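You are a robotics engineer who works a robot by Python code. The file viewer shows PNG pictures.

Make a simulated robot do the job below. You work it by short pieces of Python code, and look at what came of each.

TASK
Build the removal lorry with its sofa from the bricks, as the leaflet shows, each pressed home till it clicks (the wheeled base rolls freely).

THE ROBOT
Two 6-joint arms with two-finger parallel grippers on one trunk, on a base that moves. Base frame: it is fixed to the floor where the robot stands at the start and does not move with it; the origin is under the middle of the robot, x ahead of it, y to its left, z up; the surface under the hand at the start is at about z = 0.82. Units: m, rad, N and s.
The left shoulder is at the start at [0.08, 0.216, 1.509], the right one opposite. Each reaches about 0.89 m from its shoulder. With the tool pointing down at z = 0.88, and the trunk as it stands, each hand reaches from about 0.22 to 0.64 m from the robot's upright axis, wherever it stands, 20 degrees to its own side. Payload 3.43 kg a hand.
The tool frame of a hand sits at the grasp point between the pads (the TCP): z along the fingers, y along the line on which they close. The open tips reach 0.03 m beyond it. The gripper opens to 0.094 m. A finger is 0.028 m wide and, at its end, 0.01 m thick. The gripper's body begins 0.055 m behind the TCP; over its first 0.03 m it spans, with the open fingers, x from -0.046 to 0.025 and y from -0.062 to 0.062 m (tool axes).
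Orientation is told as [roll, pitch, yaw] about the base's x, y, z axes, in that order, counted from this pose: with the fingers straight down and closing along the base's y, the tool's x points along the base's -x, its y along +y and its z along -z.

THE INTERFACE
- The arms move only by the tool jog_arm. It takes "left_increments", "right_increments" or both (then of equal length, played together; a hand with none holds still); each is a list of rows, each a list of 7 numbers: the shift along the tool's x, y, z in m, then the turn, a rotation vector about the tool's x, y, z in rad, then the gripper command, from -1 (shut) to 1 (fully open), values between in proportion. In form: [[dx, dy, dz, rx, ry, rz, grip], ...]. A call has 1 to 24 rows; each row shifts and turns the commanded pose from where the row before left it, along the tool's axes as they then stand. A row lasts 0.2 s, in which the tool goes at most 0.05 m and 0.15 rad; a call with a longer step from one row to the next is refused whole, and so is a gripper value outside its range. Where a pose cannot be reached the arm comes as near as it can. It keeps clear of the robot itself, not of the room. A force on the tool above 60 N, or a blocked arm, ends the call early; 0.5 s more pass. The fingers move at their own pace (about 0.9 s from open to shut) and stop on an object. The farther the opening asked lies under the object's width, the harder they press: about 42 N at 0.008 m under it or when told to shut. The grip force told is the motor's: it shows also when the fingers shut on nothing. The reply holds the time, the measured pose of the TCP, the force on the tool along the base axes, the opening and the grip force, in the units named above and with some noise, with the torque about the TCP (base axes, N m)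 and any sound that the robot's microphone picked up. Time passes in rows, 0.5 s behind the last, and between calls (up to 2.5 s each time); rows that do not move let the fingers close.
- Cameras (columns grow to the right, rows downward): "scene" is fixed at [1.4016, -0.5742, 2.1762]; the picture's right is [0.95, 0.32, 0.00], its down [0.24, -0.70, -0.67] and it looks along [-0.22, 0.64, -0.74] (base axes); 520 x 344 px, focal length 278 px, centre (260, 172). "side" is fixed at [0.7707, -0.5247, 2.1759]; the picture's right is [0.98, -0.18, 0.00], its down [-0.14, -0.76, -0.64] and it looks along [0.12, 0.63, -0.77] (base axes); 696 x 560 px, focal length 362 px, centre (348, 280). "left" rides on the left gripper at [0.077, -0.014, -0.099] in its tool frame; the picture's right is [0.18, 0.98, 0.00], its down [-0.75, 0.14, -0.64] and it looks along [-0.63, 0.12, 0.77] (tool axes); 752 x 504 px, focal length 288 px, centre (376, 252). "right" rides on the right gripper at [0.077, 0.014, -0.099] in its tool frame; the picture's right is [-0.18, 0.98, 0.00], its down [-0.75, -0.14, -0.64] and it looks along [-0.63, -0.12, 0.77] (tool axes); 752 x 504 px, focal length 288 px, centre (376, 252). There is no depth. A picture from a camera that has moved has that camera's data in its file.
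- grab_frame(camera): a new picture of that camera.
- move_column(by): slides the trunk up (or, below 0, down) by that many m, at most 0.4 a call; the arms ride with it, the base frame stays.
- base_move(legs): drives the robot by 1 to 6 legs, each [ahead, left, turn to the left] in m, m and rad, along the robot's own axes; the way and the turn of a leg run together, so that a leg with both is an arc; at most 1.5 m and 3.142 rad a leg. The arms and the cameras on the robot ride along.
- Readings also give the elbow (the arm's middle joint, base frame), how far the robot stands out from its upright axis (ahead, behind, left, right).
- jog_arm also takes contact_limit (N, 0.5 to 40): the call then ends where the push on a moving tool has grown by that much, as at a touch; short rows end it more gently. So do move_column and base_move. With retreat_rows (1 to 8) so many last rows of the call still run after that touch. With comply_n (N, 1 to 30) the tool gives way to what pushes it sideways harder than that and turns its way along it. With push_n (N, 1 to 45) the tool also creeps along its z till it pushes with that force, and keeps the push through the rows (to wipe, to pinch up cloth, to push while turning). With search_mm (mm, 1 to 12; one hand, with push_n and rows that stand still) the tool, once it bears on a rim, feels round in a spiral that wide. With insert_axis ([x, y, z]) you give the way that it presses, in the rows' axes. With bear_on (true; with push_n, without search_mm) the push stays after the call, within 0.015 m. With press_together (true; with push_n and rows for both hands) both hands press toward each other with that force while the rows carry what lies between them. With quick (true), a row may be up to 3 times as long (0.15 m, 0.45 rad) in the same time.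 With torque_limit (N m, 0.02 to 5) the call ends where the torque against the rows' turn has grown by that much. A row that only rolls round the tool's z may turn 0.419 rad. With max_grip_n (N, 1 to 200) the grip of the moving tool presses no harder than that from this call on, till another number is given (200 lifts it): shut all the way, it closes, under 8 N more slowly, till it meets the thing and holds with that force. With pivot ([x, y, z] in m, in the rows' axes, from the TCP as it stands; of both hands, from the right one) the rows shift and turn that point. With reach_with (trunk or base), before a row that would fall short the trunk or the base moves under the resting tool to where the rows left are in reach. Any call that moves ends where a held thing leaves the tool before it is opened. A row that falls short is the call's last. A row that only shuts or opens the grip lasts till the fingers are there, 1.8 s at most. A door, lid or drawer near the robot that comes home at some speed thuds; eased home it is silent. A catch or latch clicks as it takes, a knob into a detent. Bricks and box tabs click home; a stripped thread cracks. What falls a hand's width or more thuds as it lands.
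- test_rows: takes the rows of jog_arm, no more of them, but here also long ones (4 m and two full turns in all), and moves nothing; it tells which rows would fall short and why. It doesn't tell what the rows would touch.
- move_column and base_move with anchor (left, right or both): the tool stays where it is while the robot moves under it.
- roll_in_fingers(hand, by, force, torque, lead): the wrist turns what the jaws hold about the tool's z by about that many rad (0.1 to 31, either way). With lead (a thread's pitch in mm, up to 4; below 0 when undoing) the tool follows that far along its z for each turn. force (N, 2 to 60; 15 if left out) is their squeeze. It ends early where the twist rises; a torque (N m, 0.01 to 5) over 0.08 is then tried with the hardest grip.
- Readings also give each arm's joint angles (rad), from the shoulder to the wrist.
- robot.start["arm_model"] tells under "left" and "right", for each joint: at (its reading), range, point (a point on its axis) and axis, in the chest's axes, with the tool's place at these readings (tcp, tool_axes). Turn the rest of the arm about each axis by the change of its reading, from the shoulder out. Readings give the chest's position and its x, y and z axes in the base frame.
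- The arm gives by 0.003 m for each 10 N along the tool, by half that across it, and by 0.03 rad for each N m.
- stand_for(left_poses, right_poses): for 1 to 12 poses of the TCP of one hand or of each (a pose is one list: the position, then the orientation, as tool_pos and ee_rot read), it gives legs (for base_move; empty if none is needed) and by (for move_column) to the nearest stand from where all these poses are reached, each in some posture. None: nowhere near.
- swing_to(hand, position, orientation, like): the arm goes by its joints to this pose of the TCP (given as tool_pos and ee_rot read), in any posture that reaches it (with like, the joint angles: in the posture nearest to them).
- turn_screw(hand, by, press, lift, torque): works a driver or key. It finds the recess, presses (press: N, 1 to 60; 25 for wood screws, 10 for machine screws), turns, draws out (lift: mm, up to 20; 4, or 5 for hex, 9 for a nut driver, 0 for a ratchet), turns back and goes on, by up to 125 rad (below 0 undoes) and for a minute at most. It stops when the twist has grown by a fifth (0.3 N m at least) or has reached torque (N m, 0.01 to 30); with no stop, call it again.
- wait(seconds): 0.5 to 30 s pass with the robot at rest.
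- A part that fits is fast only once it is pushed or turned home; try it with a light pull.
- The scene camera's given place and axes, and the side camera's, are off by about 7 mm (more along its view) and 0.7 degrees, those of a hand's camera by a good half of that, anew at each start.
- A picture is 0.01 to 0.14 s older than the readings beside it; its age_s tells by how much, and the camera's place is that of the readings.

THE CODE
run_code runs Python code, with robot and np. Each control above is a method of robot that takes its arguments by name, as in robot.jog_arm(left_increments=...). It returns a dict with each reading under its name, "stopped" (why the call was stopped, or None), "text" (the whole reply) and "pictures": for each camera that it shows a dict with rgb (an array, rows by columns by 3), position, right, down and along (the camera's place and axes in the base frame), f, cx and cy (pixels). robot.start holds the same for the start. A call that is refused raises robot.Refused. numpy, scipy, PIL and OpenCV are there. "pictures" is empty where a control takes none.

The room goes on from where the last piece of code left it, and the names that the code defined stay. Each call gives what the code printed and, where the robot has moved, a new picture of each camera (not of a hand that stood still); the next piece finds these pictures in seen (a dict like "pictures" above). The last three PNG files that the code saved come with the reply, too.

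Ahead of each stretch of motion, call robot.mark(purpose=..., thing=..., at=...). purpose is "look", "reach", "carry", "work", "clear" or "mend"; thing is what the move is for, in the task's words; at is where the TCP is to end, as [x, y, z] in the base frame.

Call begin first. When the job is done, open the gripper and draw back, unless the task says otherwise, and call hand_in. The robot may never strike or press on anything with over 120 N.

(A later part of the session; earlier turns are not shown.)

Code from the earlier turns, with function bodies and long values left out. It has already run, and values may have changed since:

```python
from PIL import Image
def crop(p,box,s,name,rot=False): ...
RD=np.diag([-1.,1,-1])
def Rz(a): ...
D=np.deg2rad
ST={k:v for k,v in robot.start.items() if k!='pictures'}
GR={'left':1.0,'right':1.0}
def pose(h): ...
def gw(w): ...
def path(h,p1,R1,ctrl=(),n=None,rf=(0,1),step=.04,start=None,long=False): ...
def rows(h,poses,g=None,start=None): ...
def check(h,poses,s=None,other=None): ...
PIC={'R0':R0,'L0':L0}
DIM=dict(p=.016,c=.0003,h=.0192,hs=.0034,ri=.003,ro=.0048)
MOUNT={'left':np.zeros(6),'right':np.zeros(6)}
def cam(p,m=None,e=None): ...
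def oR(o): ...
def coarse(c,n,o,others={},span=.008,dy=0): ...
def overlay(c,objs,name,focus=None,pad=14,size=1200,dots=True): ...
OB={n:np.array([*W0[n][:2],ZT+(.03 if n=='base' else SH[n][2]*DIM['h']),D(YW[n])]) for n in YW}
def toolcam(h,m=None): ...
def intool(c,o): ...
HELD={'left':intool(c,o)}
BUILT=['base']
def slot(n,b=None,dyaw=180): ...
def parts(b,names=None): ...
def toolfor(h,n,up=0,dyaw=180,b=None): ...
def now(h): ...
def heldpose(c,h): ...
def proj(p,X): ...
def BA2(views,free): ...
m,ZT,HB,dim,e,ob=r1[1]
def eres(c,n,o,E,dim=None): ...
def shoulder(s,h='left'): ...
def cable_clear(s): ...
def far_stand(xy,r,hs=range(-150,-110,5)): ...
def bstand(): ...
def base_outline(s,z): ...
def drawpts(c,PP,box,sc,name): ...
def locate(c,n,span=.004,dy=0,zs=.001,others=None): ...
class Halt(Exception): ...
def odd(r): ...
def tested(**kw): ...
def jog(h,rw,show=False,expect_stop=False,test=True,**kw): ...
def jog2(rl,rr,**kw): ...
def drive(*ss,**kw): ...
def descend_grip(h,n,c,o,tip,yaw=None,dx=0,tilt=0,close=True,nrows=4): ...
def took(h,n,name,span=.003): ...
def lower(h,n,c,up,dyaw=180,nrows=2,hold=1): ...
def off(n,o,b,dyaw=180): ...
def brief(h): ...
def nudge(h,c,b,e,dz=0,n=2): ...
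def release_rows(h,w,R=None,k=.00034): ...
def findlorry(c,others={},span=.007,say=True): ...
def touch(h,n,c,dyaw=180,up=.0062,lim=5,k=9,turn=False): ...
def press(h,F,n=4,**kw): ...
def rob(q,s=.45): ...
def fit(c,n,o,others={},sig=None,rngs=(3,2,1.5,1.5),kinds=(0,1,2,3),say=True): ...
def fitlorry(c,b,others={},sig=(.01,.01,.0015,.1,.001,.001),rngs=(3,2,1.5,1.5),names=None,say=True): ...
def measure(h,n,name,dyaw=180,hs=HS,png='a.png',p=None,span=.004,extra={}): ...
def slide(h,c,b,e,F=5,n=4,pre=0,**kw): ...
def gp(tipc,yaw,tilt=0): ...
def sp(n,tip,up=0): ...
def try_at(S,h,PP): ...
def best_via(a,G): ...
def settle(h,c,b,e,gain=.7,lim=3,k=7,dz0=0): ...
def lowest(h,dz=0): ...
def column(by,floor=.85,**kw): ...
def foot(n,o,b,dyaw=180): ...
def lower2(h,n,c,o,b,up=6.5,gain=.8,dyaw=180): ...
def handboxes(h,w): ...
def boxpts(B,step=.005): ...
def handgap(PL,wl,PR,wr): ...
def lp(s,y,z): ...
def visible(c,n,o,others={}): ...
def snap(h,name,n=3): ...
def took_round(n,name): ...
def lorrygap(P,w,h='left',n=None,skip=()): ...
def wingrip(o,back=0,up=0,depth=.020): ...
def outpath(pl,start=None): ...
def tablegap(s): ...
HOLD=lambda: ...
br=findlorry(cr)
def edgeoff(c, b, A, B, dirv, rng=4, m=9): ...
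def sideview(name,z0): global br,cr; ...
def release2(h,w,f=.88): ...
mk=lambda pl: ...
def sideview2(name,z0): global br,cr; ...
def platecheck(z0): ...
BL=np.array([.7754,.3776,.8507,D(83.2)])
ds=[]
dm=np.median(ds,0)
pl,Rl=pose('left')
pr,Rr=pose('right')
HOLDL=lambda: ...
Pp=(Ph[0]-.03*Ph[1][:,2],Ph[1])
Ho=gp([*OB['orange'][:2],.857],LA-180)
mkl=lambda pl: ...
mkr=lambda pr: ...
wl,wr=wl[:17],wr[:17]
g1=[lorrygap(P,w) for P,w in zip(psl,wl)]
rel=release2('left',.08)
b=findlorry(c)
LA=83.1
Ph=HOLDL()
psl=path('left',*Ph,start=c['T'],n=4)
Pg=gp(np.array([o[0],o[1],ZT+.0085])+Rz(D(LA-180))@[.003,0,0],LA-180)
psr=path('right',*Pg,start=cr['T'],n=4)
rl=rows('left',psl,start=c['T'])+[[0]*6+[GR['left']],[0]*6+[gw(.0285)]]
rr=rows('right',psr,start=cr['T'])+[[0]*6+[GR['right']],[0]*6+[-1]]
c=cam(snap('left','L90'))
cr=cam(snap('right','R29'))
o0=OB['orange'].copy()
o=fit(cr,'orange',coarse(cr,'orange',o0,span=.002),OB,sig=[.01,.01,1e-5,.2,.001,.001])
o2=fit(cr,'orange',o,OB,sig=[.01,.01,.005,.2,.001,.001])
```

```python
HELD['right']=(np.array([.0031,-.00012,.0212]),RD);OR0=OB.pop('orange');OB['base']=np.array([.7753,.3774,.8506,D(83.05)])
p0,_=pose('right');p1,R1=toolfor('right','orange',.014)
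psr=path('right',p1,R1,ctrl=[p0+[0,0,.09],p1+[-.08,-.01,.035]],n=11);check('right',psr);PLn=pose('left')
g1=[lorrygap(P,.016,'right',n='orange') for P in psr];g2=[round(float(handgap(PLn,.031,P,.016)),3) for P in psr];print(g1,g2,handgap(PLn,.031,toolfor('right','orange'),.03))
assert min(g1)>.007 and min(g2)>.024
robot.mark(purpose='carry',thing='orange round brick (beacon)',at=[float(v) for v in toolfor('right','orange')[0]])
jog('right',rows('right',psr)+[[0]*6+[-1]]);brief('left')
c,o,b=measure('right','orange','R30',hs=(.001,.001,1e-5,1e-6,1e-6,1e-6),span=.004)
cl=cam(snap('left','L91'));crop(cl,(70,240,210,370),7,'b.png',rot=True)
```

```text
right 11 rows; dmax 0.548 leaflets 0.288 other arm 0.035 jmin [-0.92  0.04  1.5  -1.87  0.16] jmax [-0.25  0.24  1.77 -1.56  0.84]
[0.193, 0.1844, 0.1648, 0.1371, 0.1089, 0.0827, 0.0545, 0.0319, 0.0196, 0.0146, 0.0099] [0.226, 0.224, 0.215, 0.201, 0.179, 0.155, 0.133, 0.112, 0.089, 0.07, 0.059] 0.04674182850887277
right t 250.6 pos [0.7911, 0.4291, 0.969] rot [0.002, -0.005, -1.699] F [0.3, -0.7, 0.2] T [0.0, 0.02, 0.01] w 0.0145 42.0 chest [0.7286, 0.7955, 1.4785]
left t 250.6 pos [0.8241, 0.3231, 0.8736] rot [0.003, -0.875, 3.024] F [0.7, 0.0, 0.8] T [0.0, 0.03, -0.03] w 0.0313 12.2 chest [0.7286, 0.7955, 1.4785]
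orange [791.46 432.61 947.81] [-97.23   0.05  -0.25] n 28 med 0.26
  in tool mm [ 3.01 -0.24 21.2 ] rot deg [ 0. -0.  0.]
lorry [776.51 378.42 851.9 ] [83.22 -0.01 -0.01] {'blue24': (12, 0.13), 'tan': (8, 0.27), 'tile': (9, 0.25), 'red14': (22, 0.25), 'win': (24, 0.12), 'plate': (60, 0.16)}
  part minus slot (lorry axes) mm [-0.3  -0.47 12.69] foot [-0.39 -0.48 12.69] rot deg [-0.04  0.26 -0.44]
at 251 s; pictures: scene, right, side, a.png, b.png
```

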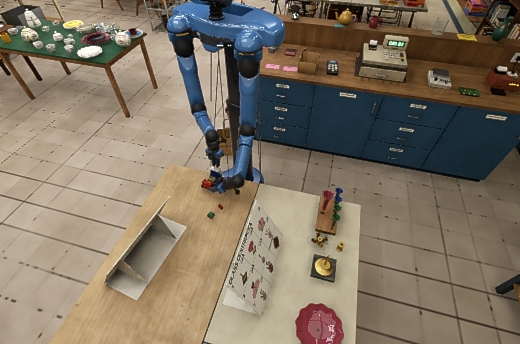

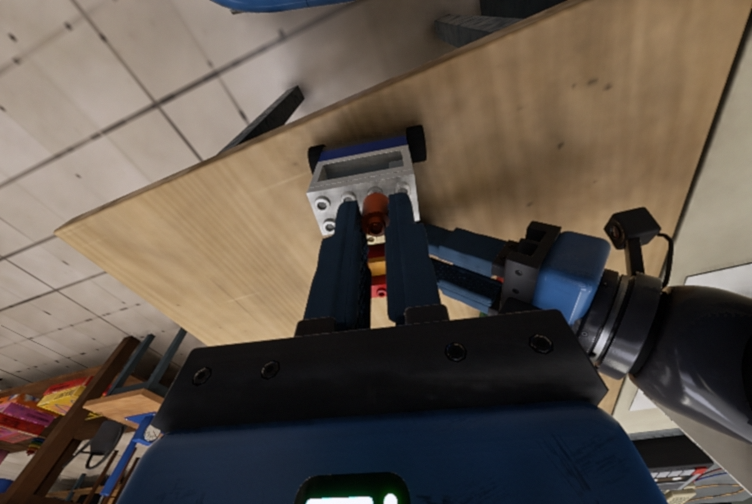

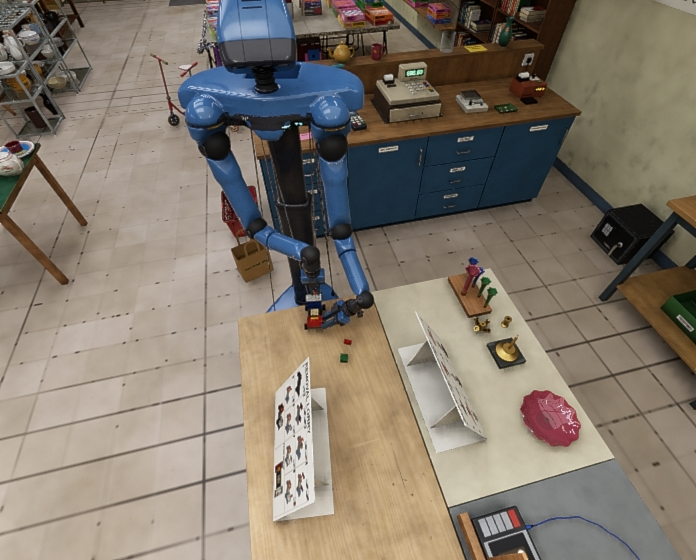

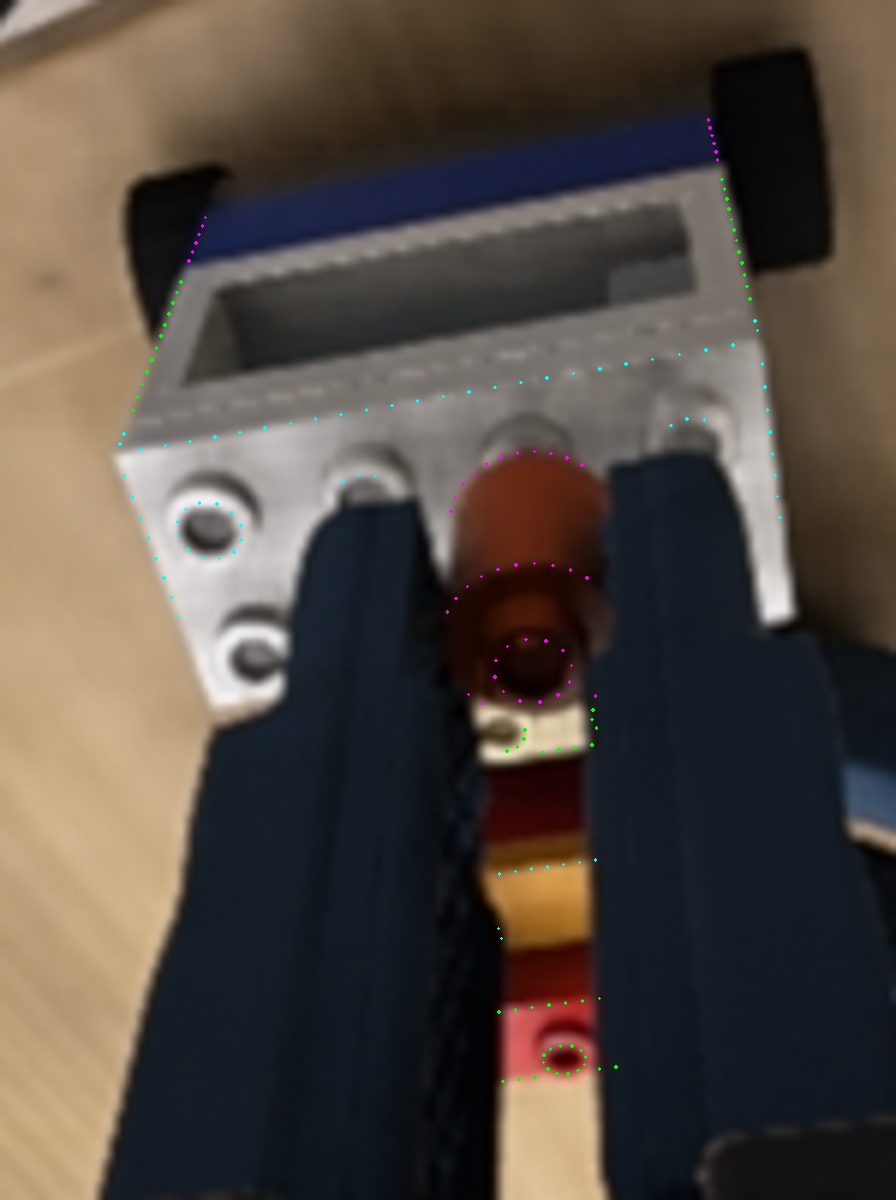

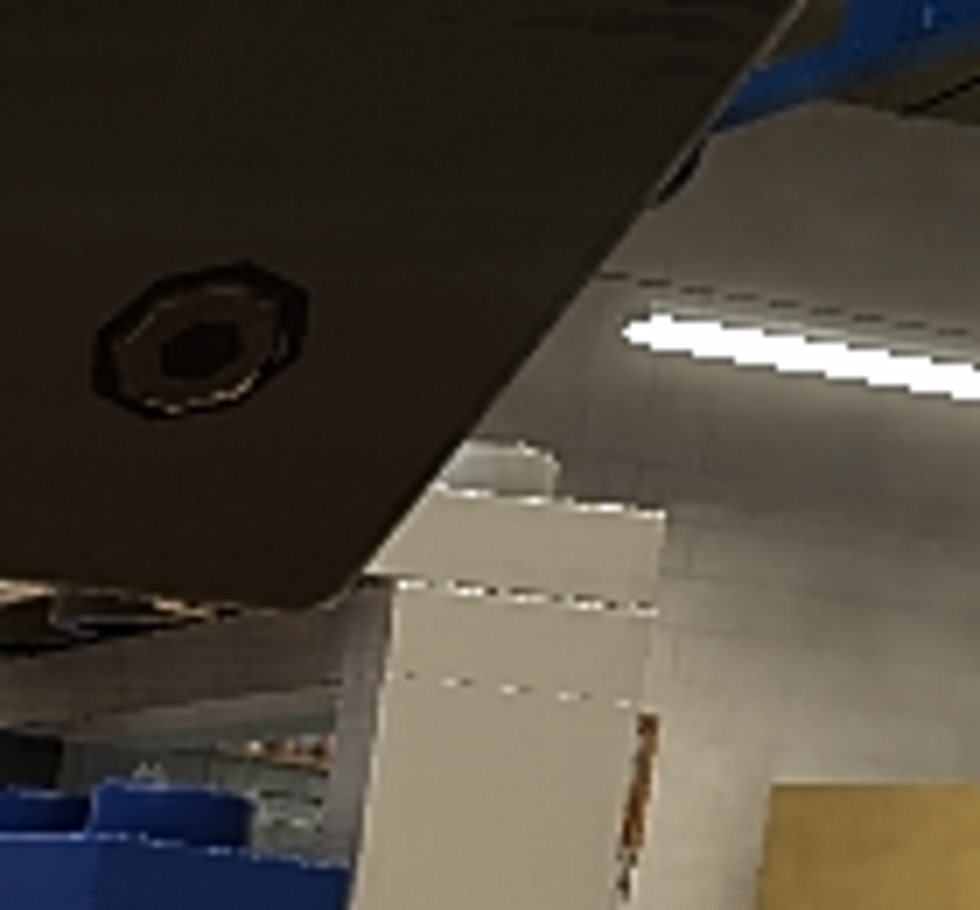

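```python
lower2('right','orange',c,o,b,up=7,gain=.6)
c,o,b=measure('right','orange','R31',hs=(.001,.001,1e-5,1e-6,1e-6,1e-6),span=.003);print(c['T'][0])
```

```text
right t 251.2 pos [0.7905, 0.4301, 0.9641] rot [0.0, -0.005, -1.699] F [0.0, -1.0, -0.2] T [0.0, 0.0, -0.03] w 0.0145 41.9 chest [0.7286, 0.7954, 1.4785]
orange [791.54 432.73 942.77] [-97.23   0.01  -0.29] n 28 med 0.35
  in tool mm [ 2.92 -0.26 21.2 ] rot deg [ 0. -0.  0.]
lorry [776.85 377.52 851.74] [83.02 -0.01 -0.01] {'blue24': (12, 0.23), 'tan': (10, 0.17), 'tile': (8, 0.13), 'red14': (22, 0.25), 'win': (24, 0.11), 'plate': (51, 0.17)}
  part minus slot (lorry axes) mm [0.69 0.08 7.83] foot [0.59 0.08 7.83] rot deg [ 0.    0.3  -0.25]
[0.79144073 0.42990622 0.9639896 ]
at 251 s; pictures: scene, right, side, a.png
```

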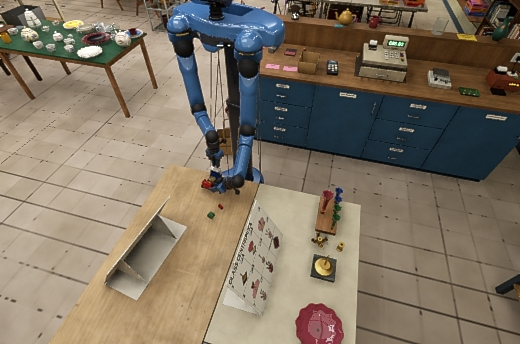

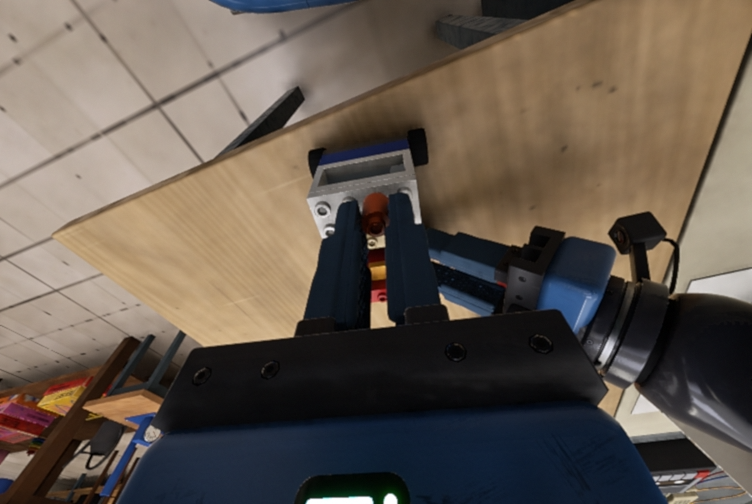

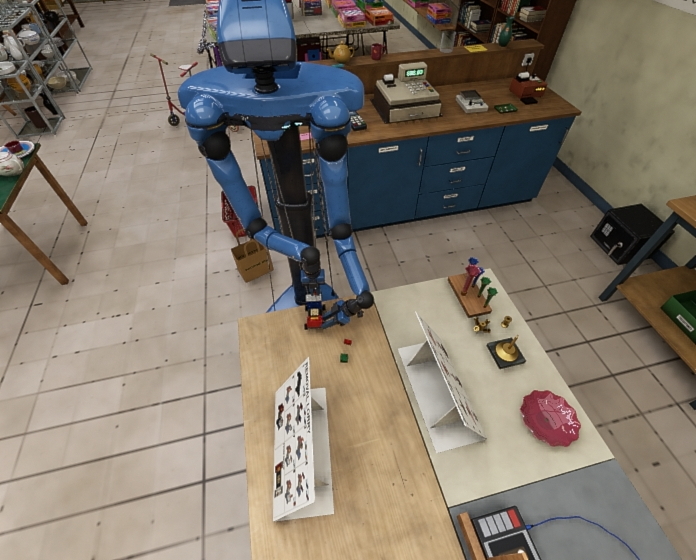

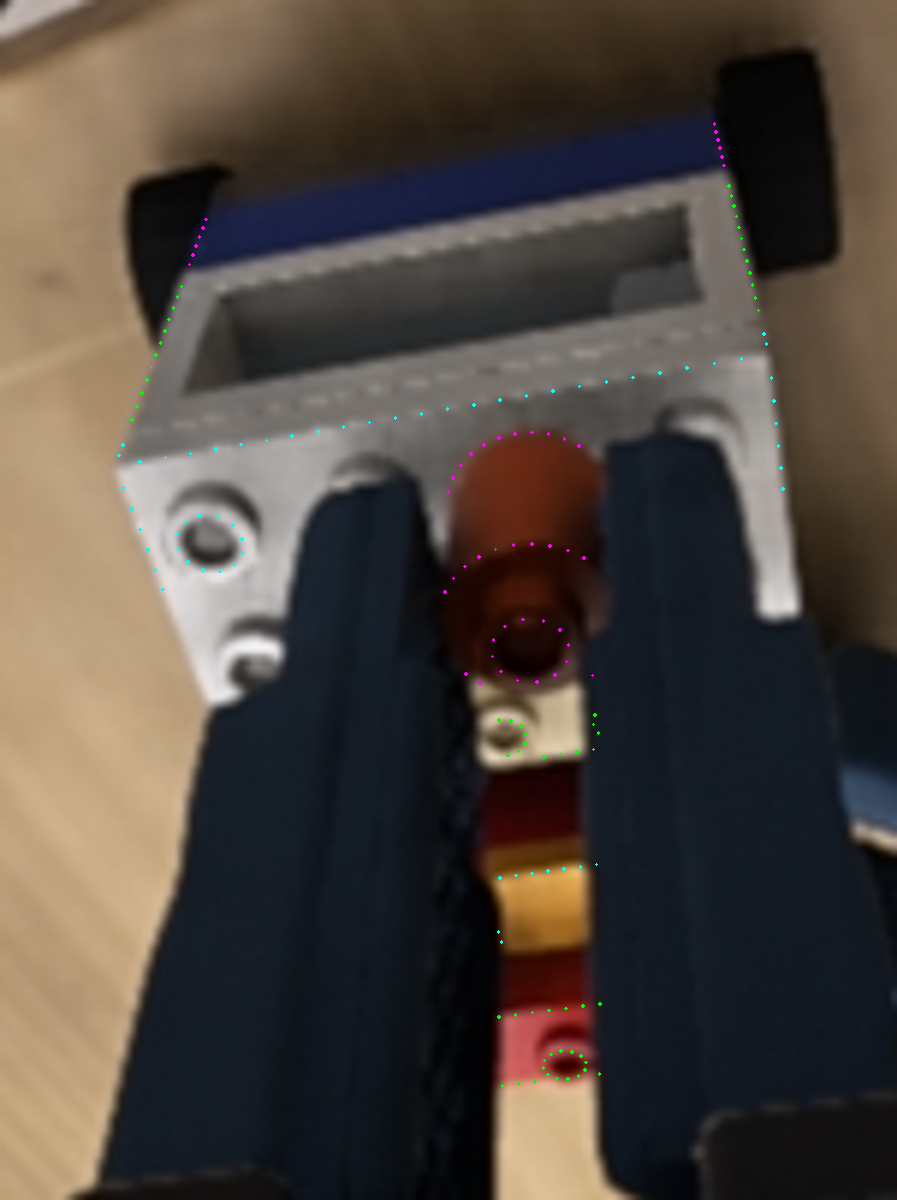

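```python
settle('right',c,b,[.85,.08],gain=.8,lim=2.5,k=8,dz0=-.0015)
c,o,b=measure('right','orange','R32',hs=(.001,.001,1e-5,1e-6,1e-6,1e-6),span=.003);print(c['T'][0]);brief('left')
```

```text
right t 253.4 pos [0.7909, 0.4279, 0.9589] rot [0.0, -0.005, -1.699] F [-1.2, 0.3, 1.4] T [0.02, 0.03, 0.0] w 0.0145 42.3 chest [0.7286, 0.7954, 1.4785]
   !! stopped in row 8 (right hand): the force on the tool changed by as much as was asked; the commanded pose now l {}
orange [790.43 432.73 937.87] [-97.21  -0.01  -0.29] n 30 med 0.26
  in tool mm [ 3.01 -0.27 21.2 ] rot deg [ 0. -0.  0.]
lorry [775.97 377.9  851.58] [83.13 -0.01 -0.02] {'blue24': (12, 0.13), 'tan': (10, 0.09), 'tile': (8, 0.19), 'red14': (21, 0.26), 'win': (24, 0.13), 'plate': (46, 0.14)}
  part minus slot (lorry axes) mm [0.28 0.17 3.08] foot [0.18 0.18 3.08] rot deg [ 0.01  0.3  -0.34]
[0.79033483 0.42981043 0.95908785]
left t 253.4 pos [0.8241, 0.3229, 0.8736] rot [0.003, -0.875, 3.024] F [0.4, -1.0, 1.7] T [-0.02, -0.04, 0.0] w 0.0313 12.1 chest [0.7286, 0.7954, 1.4785]
   !! stopped in row 8 (right hand): the force on the tool changed by as much as was asked; the commanded pose now l {}
at 253 s; pictures: scene, right, side, a.png
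```

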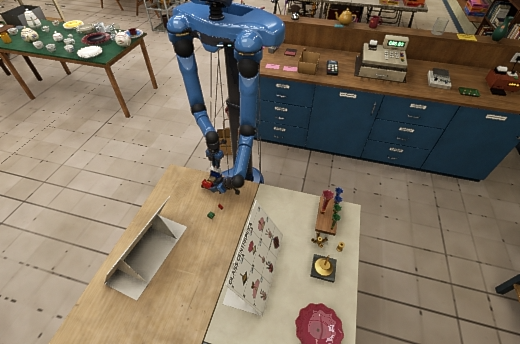

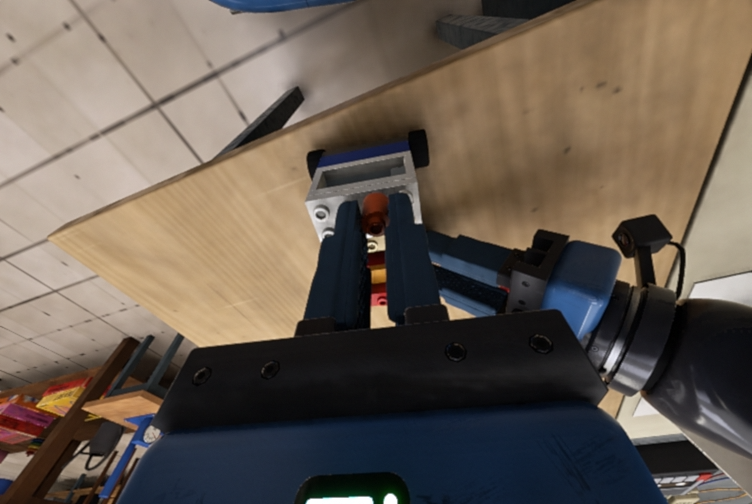

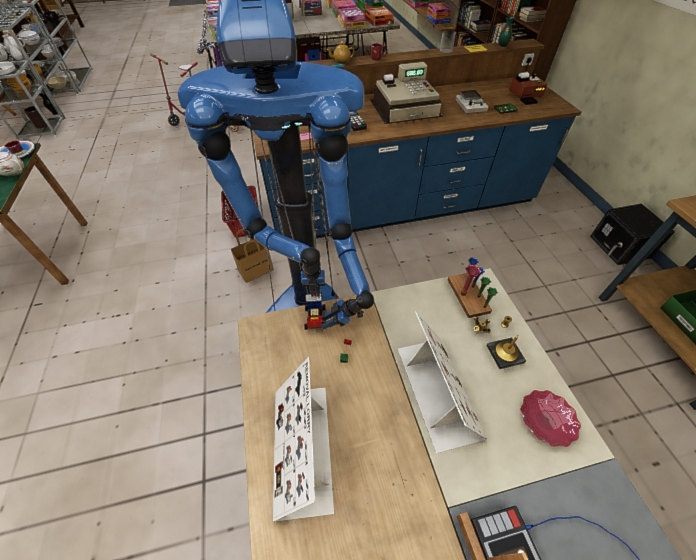

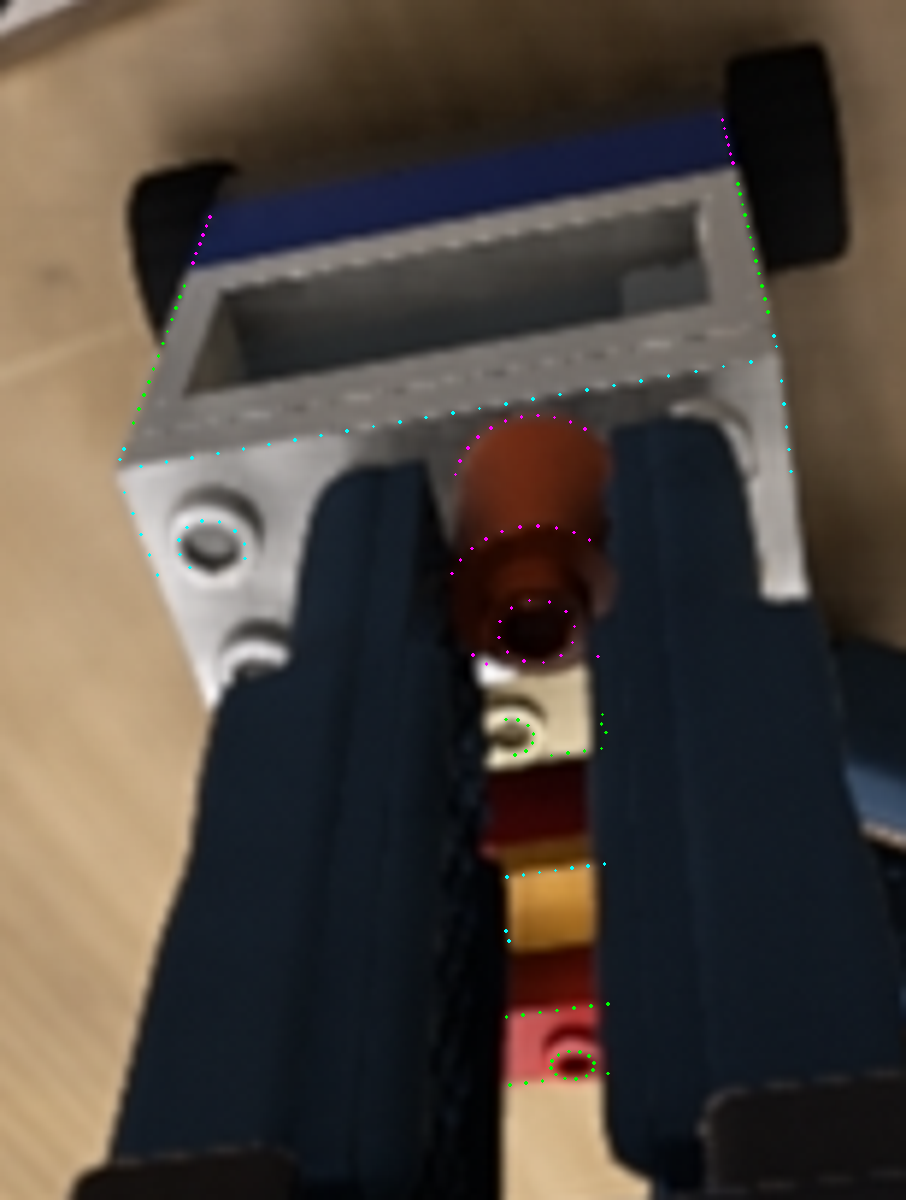

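```python
robot.mark(purpose='work',thing='orange round brick (beacon)',at=[float(v) for v in pose('right')[0]-[0,0,.003]])
print(slide('right',c,b,[-.3,0],F=11,n=4));brief('left')
c,o,b=measure('right','orange','R33',hs=(.001,.001,1e-5,1e-6,1e-6,1e-6),span=.003)
```

```text
right t 254.7 pos [0.7911, 0.4278, 0.9588] rot [-0.002, -0.005, -1.697] F [-2.1, 2.4, 13.2] T [0.12, 0.11, 0.02] w 0.0145 42.3 chest [0.7277, 0.7962, 1.4799]
False
left t 254.7 pos [0.8241, 0.3229, 0.8736] rot [0.003, -0.875, 3.024] F [0.4, -1.7, 0.1] T [0.02, 0.01, 0.0] w 0.0313 12.2 chest [0.7277, 0.7962, 1.4799]
orange [790.57 432.58 937.81] [-97.23  -0.07  -0.3 ] n 29 med 0.23
  in tool mm [ 2.97 -0.26 21.2 ] rot deg [-0. -0. -0.]
lorry [775.91 377.86 851.61] [83.03 -0.01 -0.02] {'blue24': (12, 0.13), 'tan': (10, 0.12), 'tile': (8, 0.18), 'red14': (22, 0.2), 'win': (24, 0.12), 'plate': (47, 0.11)}
  part minus slot (lorry axes) mm [0.21 0.07 2.98] foot [0.1  0.1  2.98] rot deg [ 0.08  0.32 -0.26]
at 255 s; pictures: scene, side, a.png
```

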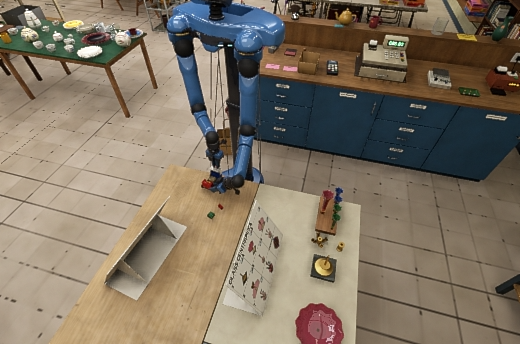

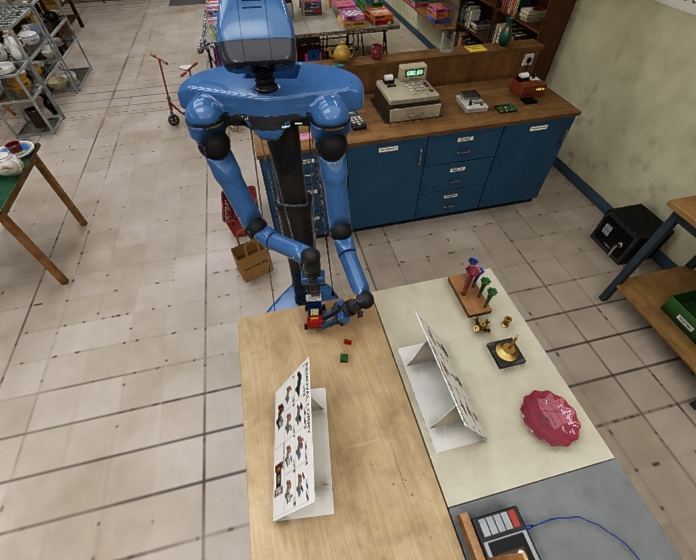

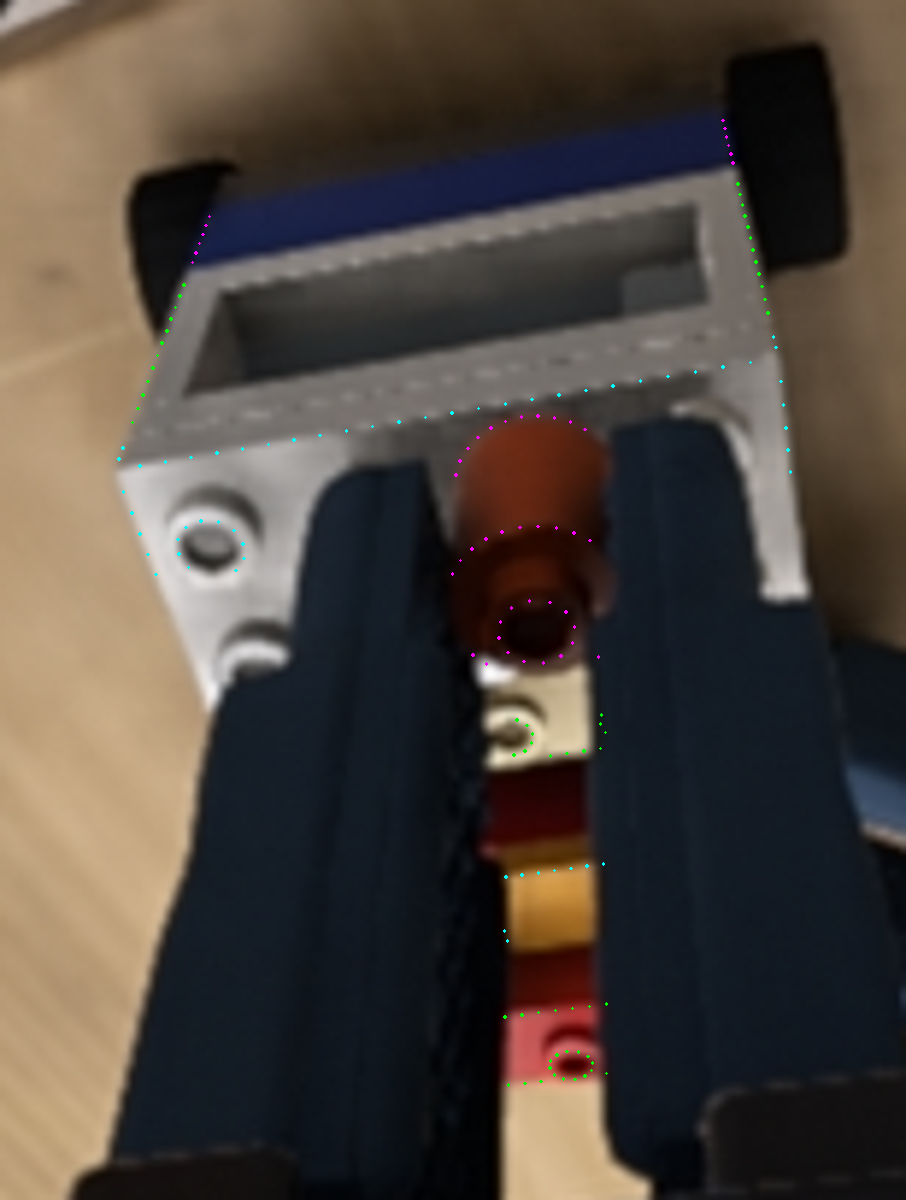

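```python
print(slide('right',c,b,[-.9,.2],F=2.5,n=3,pre=2));brief('left')
c,o,b=measure('right','orange','R34',hs=(.001,.001,1e-5,1e-6,1e-6,1e-6),span=.003)
```

```text
right t 256.1 pos [0.7888, 0.4289, 0.9577] rot [-0.002, -0.003, -1.697] F [-1.1, 2.3, 3.0] T [0.05, 0.05, 0.01] w 0.0145 42.4 chest [0.729, 0.7953, 1.4797]
False
left t 256.1 pos [0.824, 0.3227, 0.8736] rot [0.001, -0.872, 3.024] F [0.7, -0.8, 0.1] T [-0.03, 0.04, 0.0] w 0.0313 12.7 chest [0.729, 0.7953, 1.4797]
orange [790.92 432.59 935.77] [-97.27  -0.06  -0.12] n 30 med 0.21
  in tool mm [ 3.   -0.13 21.2 ] rot deg [-0. -0. -0.]
lorry [776.48 378.54 851.3 ] [83.01 -0.01 -0.03] {'blue24': (12, 0.13), 'tan': (10, 0.16), 'tile': (8, 0.19), 'red14': (21, 0.25), 'win': (24, 0.13), 'plate': (47, 0.13)}
  part minus slot (lorry axes) mm [-0.46  0.22  1.24] foot [-0.5   0.24  1.24] rot deg [ 0.07  0.15 -0.28]
at 256 s; pictures: scene, side, a.png
```

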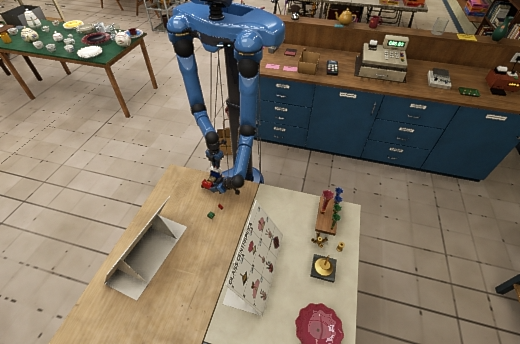

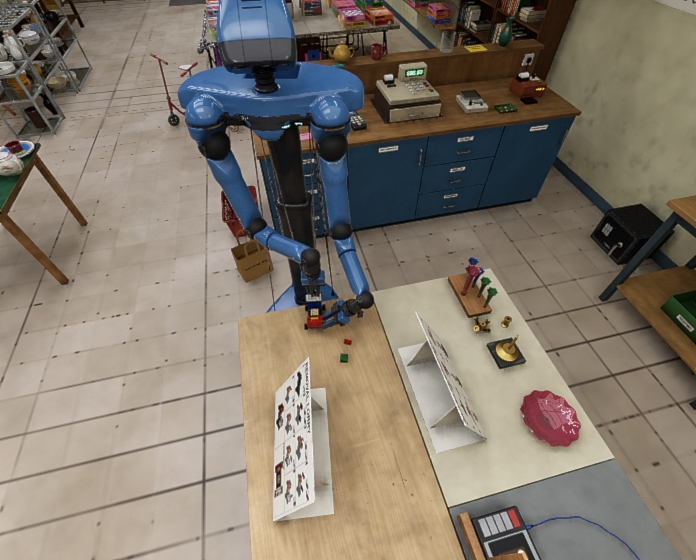

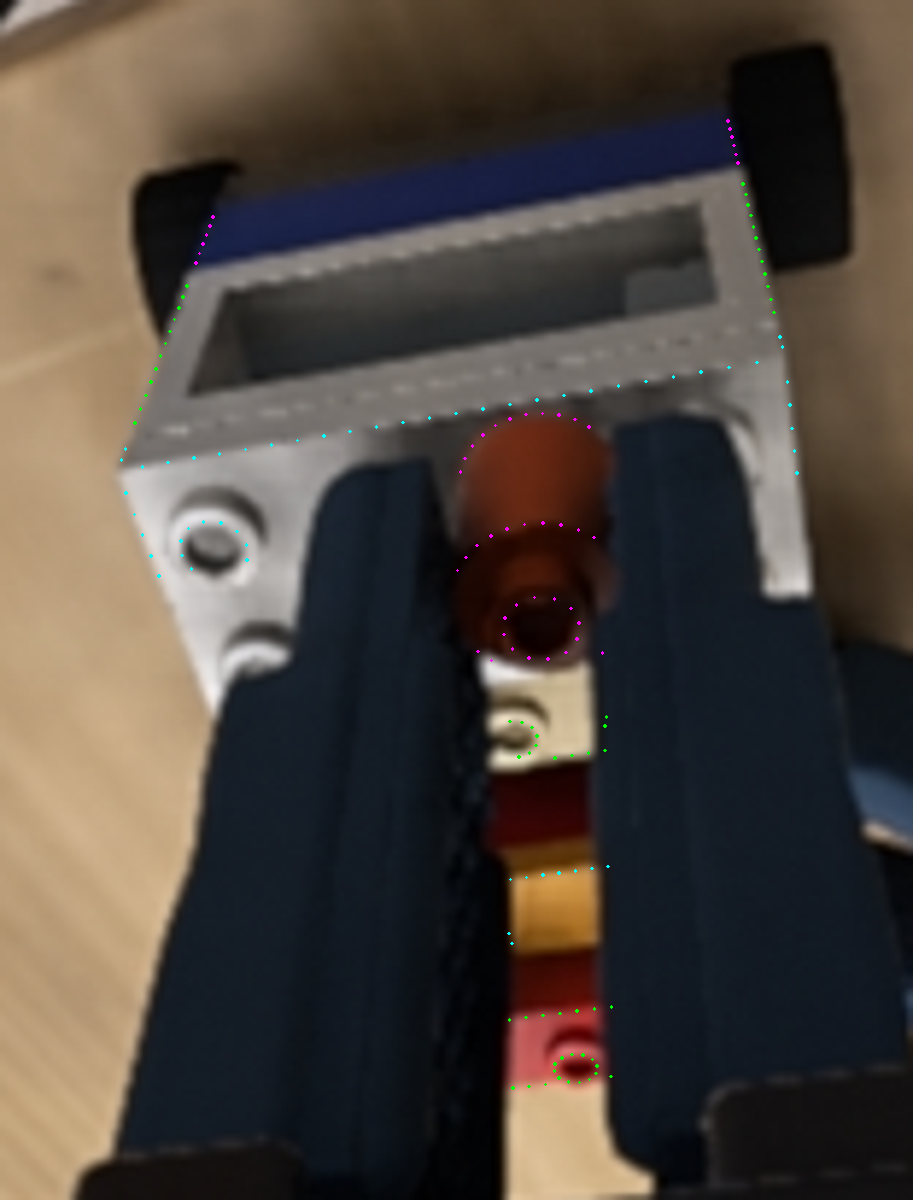

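```python
print(slide('right',c,b,[.7,.35],F=11,n=3));brief('left')
c,o,b=measure('right','orange','R35',hs=(.001,.001,1e-5,1e-6,1e-6,1e-6),span=.003)
```

```text
right t 257.1 pos [0.7898, 0.4283, 0.9558] rot [0.0, -0.003, -1.697] F [-1.3, 0.6, 10.4] T [0.14, 0.09, 0.02] w 0.0145 42.4 chest [0.7278, 0.796, 1.4782]
   !!  {'heard': 'click'}
True
left t 257.1 pos [0.8241, 0.3232, 0.8737] rot [0.003, -0.872, 3.022] F [1.2, -1.6, 0.3] T [0.03, -0.03, -0.03] w 0.0313 12.8 chest [0.7278, 0.796, 1.4782]
   !!  {'heard': 'click'}
orange [790.83 432.04 933.43] [-97.19  -0.13  -0.15] n 19 med 0.32
  in tool mm [ 2.96  0.01 21.2 ] rot deg [-0. -0. -0.]
lorry [776.25 378.01 851.32] [83.07 -0.   -0.  ] {'blue24': (12, 0.14), 'tan': (10, 0.19), 'tile': (8, 0.2), 'red14': (21, 0.27), 'win': (24, 0.14), 'plate': (44, 0.13)}
  part minus slot (lorry axes) mm [-0.51  0.03 -1.1 ] foot [-0.57  0.08 -1.1 ] rot deg [ 0.13  0.16 -0.26]
at 257 s; pictures: scene, side, a.png
```

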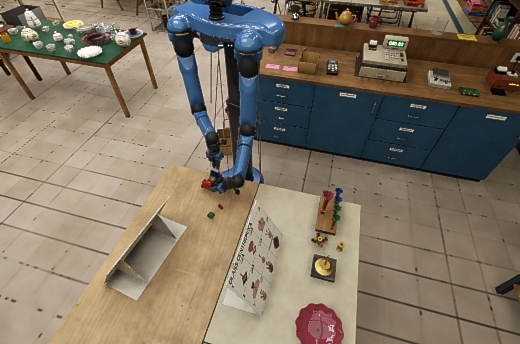

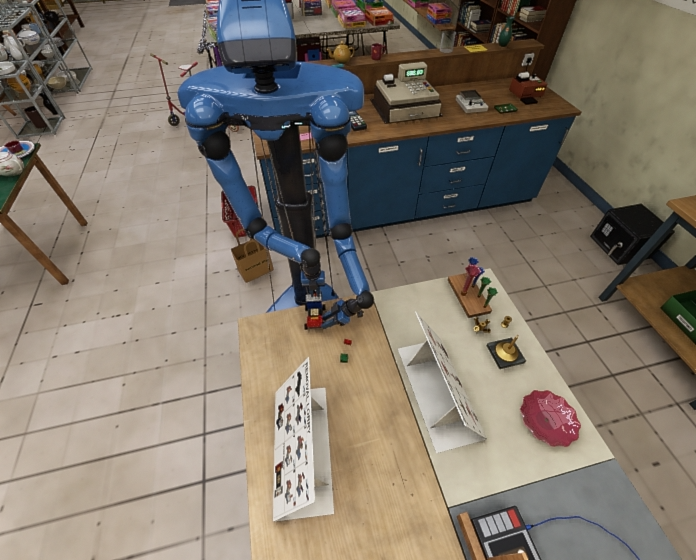

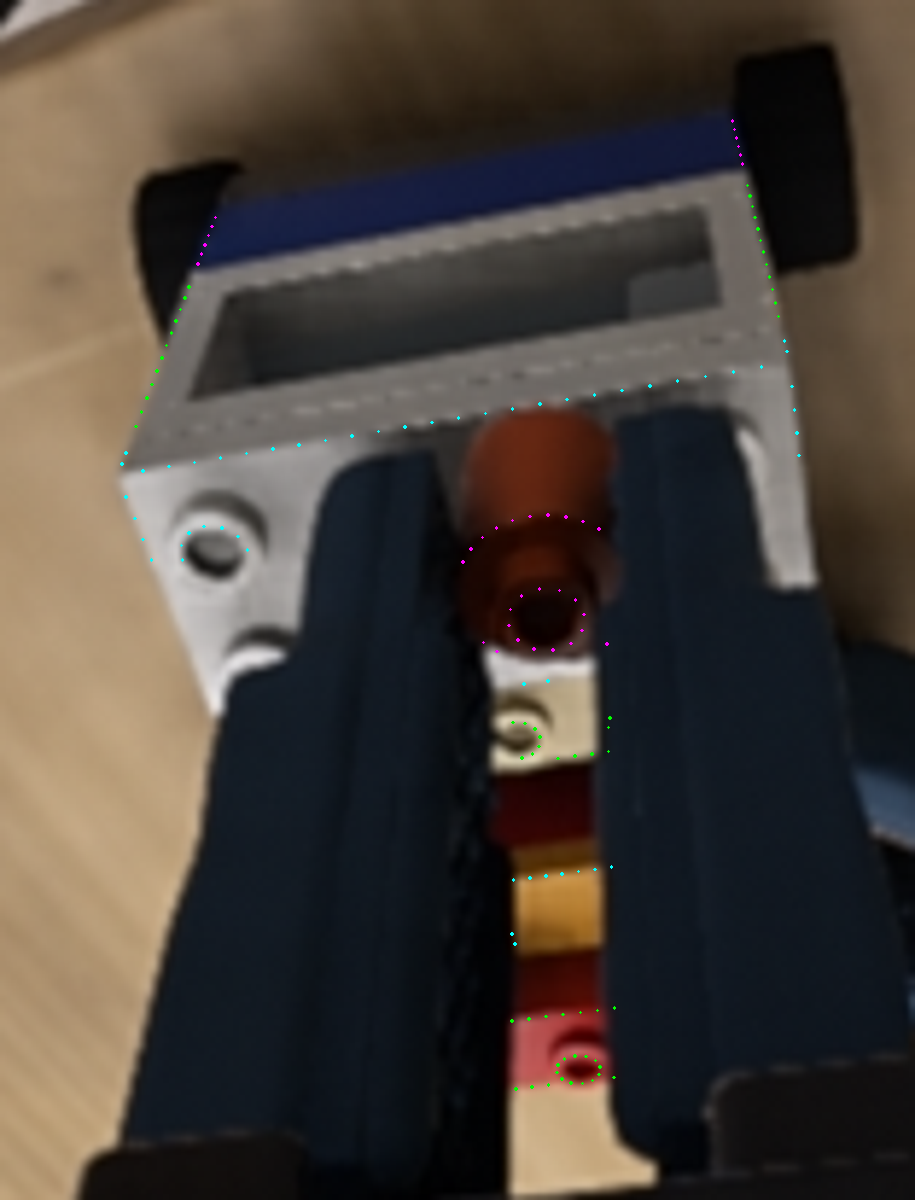

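```python
BUILT.append('orange');OB['base']=np.array([.7755,.3776,.8507,D(83.05)])
pl,Rl=pose('left');pr,Rr=pose('right')
Er=gp([.66,.47,.99],-75,20)
mkr=lambda pr: path('right',*Er,ctrl=[pr+[0,0,.02],pr+[0,0,.04],pr+[-.02,.01,.045]],rf=(.2,1),n=8)
mkl=lambda pl: path('left',pl-.11*Rl[:,2],Rl,n=8)
psr,psl=mkr(pr),mkl(pl);check('right',psr,other=psl);check('left',psl,other=psr)
wr=[.034,.034,.04,.06,.08,.094,.094,.094];wl=[.046]*4+[.06,.08,.094,.094]
g1=[lorrygap(P,w,'right') for P,w in zip(psr,wr)];g2=[lorrygap(P,w) for P,w in zip(psl,wl)];print(g1,g2);assert min(g1)>.006
tested(left_increments=rows('left',psl),right_increments=rows('right',psr))
robot.mark(purpose='clear',thing='finished removal lorry',at=[float(v) for v in Er[0]])
rel=release2('right',.034,f=.75)
jog2([[0]*6+[GR['left']]]*3+[[0]*6+[gw(.046)]],rel+[[0]*6+[gw(.034)]])
assert ST['left_grip_width']>.044 and ST['right_grip_width']>.03
jog2(rows('left',mkl(pose('left')[0]),[gw(w) for w in wl]),rows('right',mkr(pose('right')[0]),[gw(w) for w in wr]))
c=cam(snap('left','L92'));b=findlorry(c);overlay(c,parts(b),'a.png',pad=30)
cr=cam(snap('right','R36'));br=findlorry(cr);overlay(cr,parts(br),'b.png',pad=30)
for f in('a.png','b.png'): Image.open(f).rotate(180).save(f)
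```

```text
right 8 rows; dmax 0.538 leaflets 0.336 other arm 0.036 jmin [-0.92 -0.24  1.55 -1.88  0.29] jmax [-0.78  0.24  2.23 -1.66  0.84]
left 8 rows; dmax 0.599 leaflets 0.111 other arm 0.036 jmin [ 0.38  0.1   1.23 -1.9  -1.94] jmax [ 0.57  0.14  1.4  -1.63 -1.92]
[0.0091, 0.0159, 0.0282, 0.0367, 0.0481, 0.0635, 0.0803, 0.0868] [0.0044, 0.0088, 0.0198, 0.0329, 0.0498, 0.0648, 0.0726, 0.0784]
left t 258.8 pos [0.8241, 0.3227, 0.8733] rot [0.001, -0.874, 3.024] F [0.4, -0.9, -0.3] T [-0.04, 0.01, 0.02] w 0.0462 0.0 chest [0.7286, 0.7954, 1.4795]
   !!  {'left_mean force': [0.23, -0.07, 0.29], 'right_mean force': [-0.05, -0.09, 0.09]}
right t 258.8 pos [0.7895, 0.4283, 0.9521] rot [-0.002, -0.003, -1.697] F [0.2, 0.4, 0.1] T [0.02, 0.02, 0.02] w 0.0343 0.0 chest [0.7286, 0.7954, 1.4795]
   !!  {'left_mean force': [0.23, -0.07, 0.29], 'right_mean force': [-0.05, -0.09, 0.09]}
left t 260.9 pos [0.908, 0.3138, 0.9437] rot [0.008, -0.874, 3.022] F [-0.3, 0.1, -0.6] T [0.0, 0.02, 0.0] w 0.0938 0.1 chest [0.7287, 0.7957, 1.4796]
right t 260.9 pos [0.6568, 0.4815, 1.0228] rot [0.003, -0.354, -1.308] F [-0.1, 0.6, -0.6] T [0.0, 0.02, -0.03] w 0.0938 0.1 chest [0.7287, 0.7957, 1.4796]
lorry [774.96 378.35 850.5 ] [83.11  0.04 -0.03] {'base': (137, 0.17), 'red24': (16, 0.19), 'blue24': (18, 0.26), 'tan': (104, 0.15), 'blue14': (16, 0.26), 'red14': (108, 0.14), 'rr2': (32, 0.26), 'rr1': (33, 0.38), 'win': (7, 0.25)}
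lorry [775.62 378.67 851.42] [83.2  -0.01 -0.01] {'base': (63, 0.3), 'red24': (18, 0.12), 'blue24': (14, 0.16), 'tan': (39, 0.25), 'tile': (17, 0.12), 'blue14': (16, 0.13), 'red14': (78, 0.25), 'rr1': (36, 0.37), 'win': (30, 0.1), 'plate': (76, 0.25), 'orange': (13, 0.34)}
at 261 s; pictures: scene, right, left, side, a.png, b.png
```

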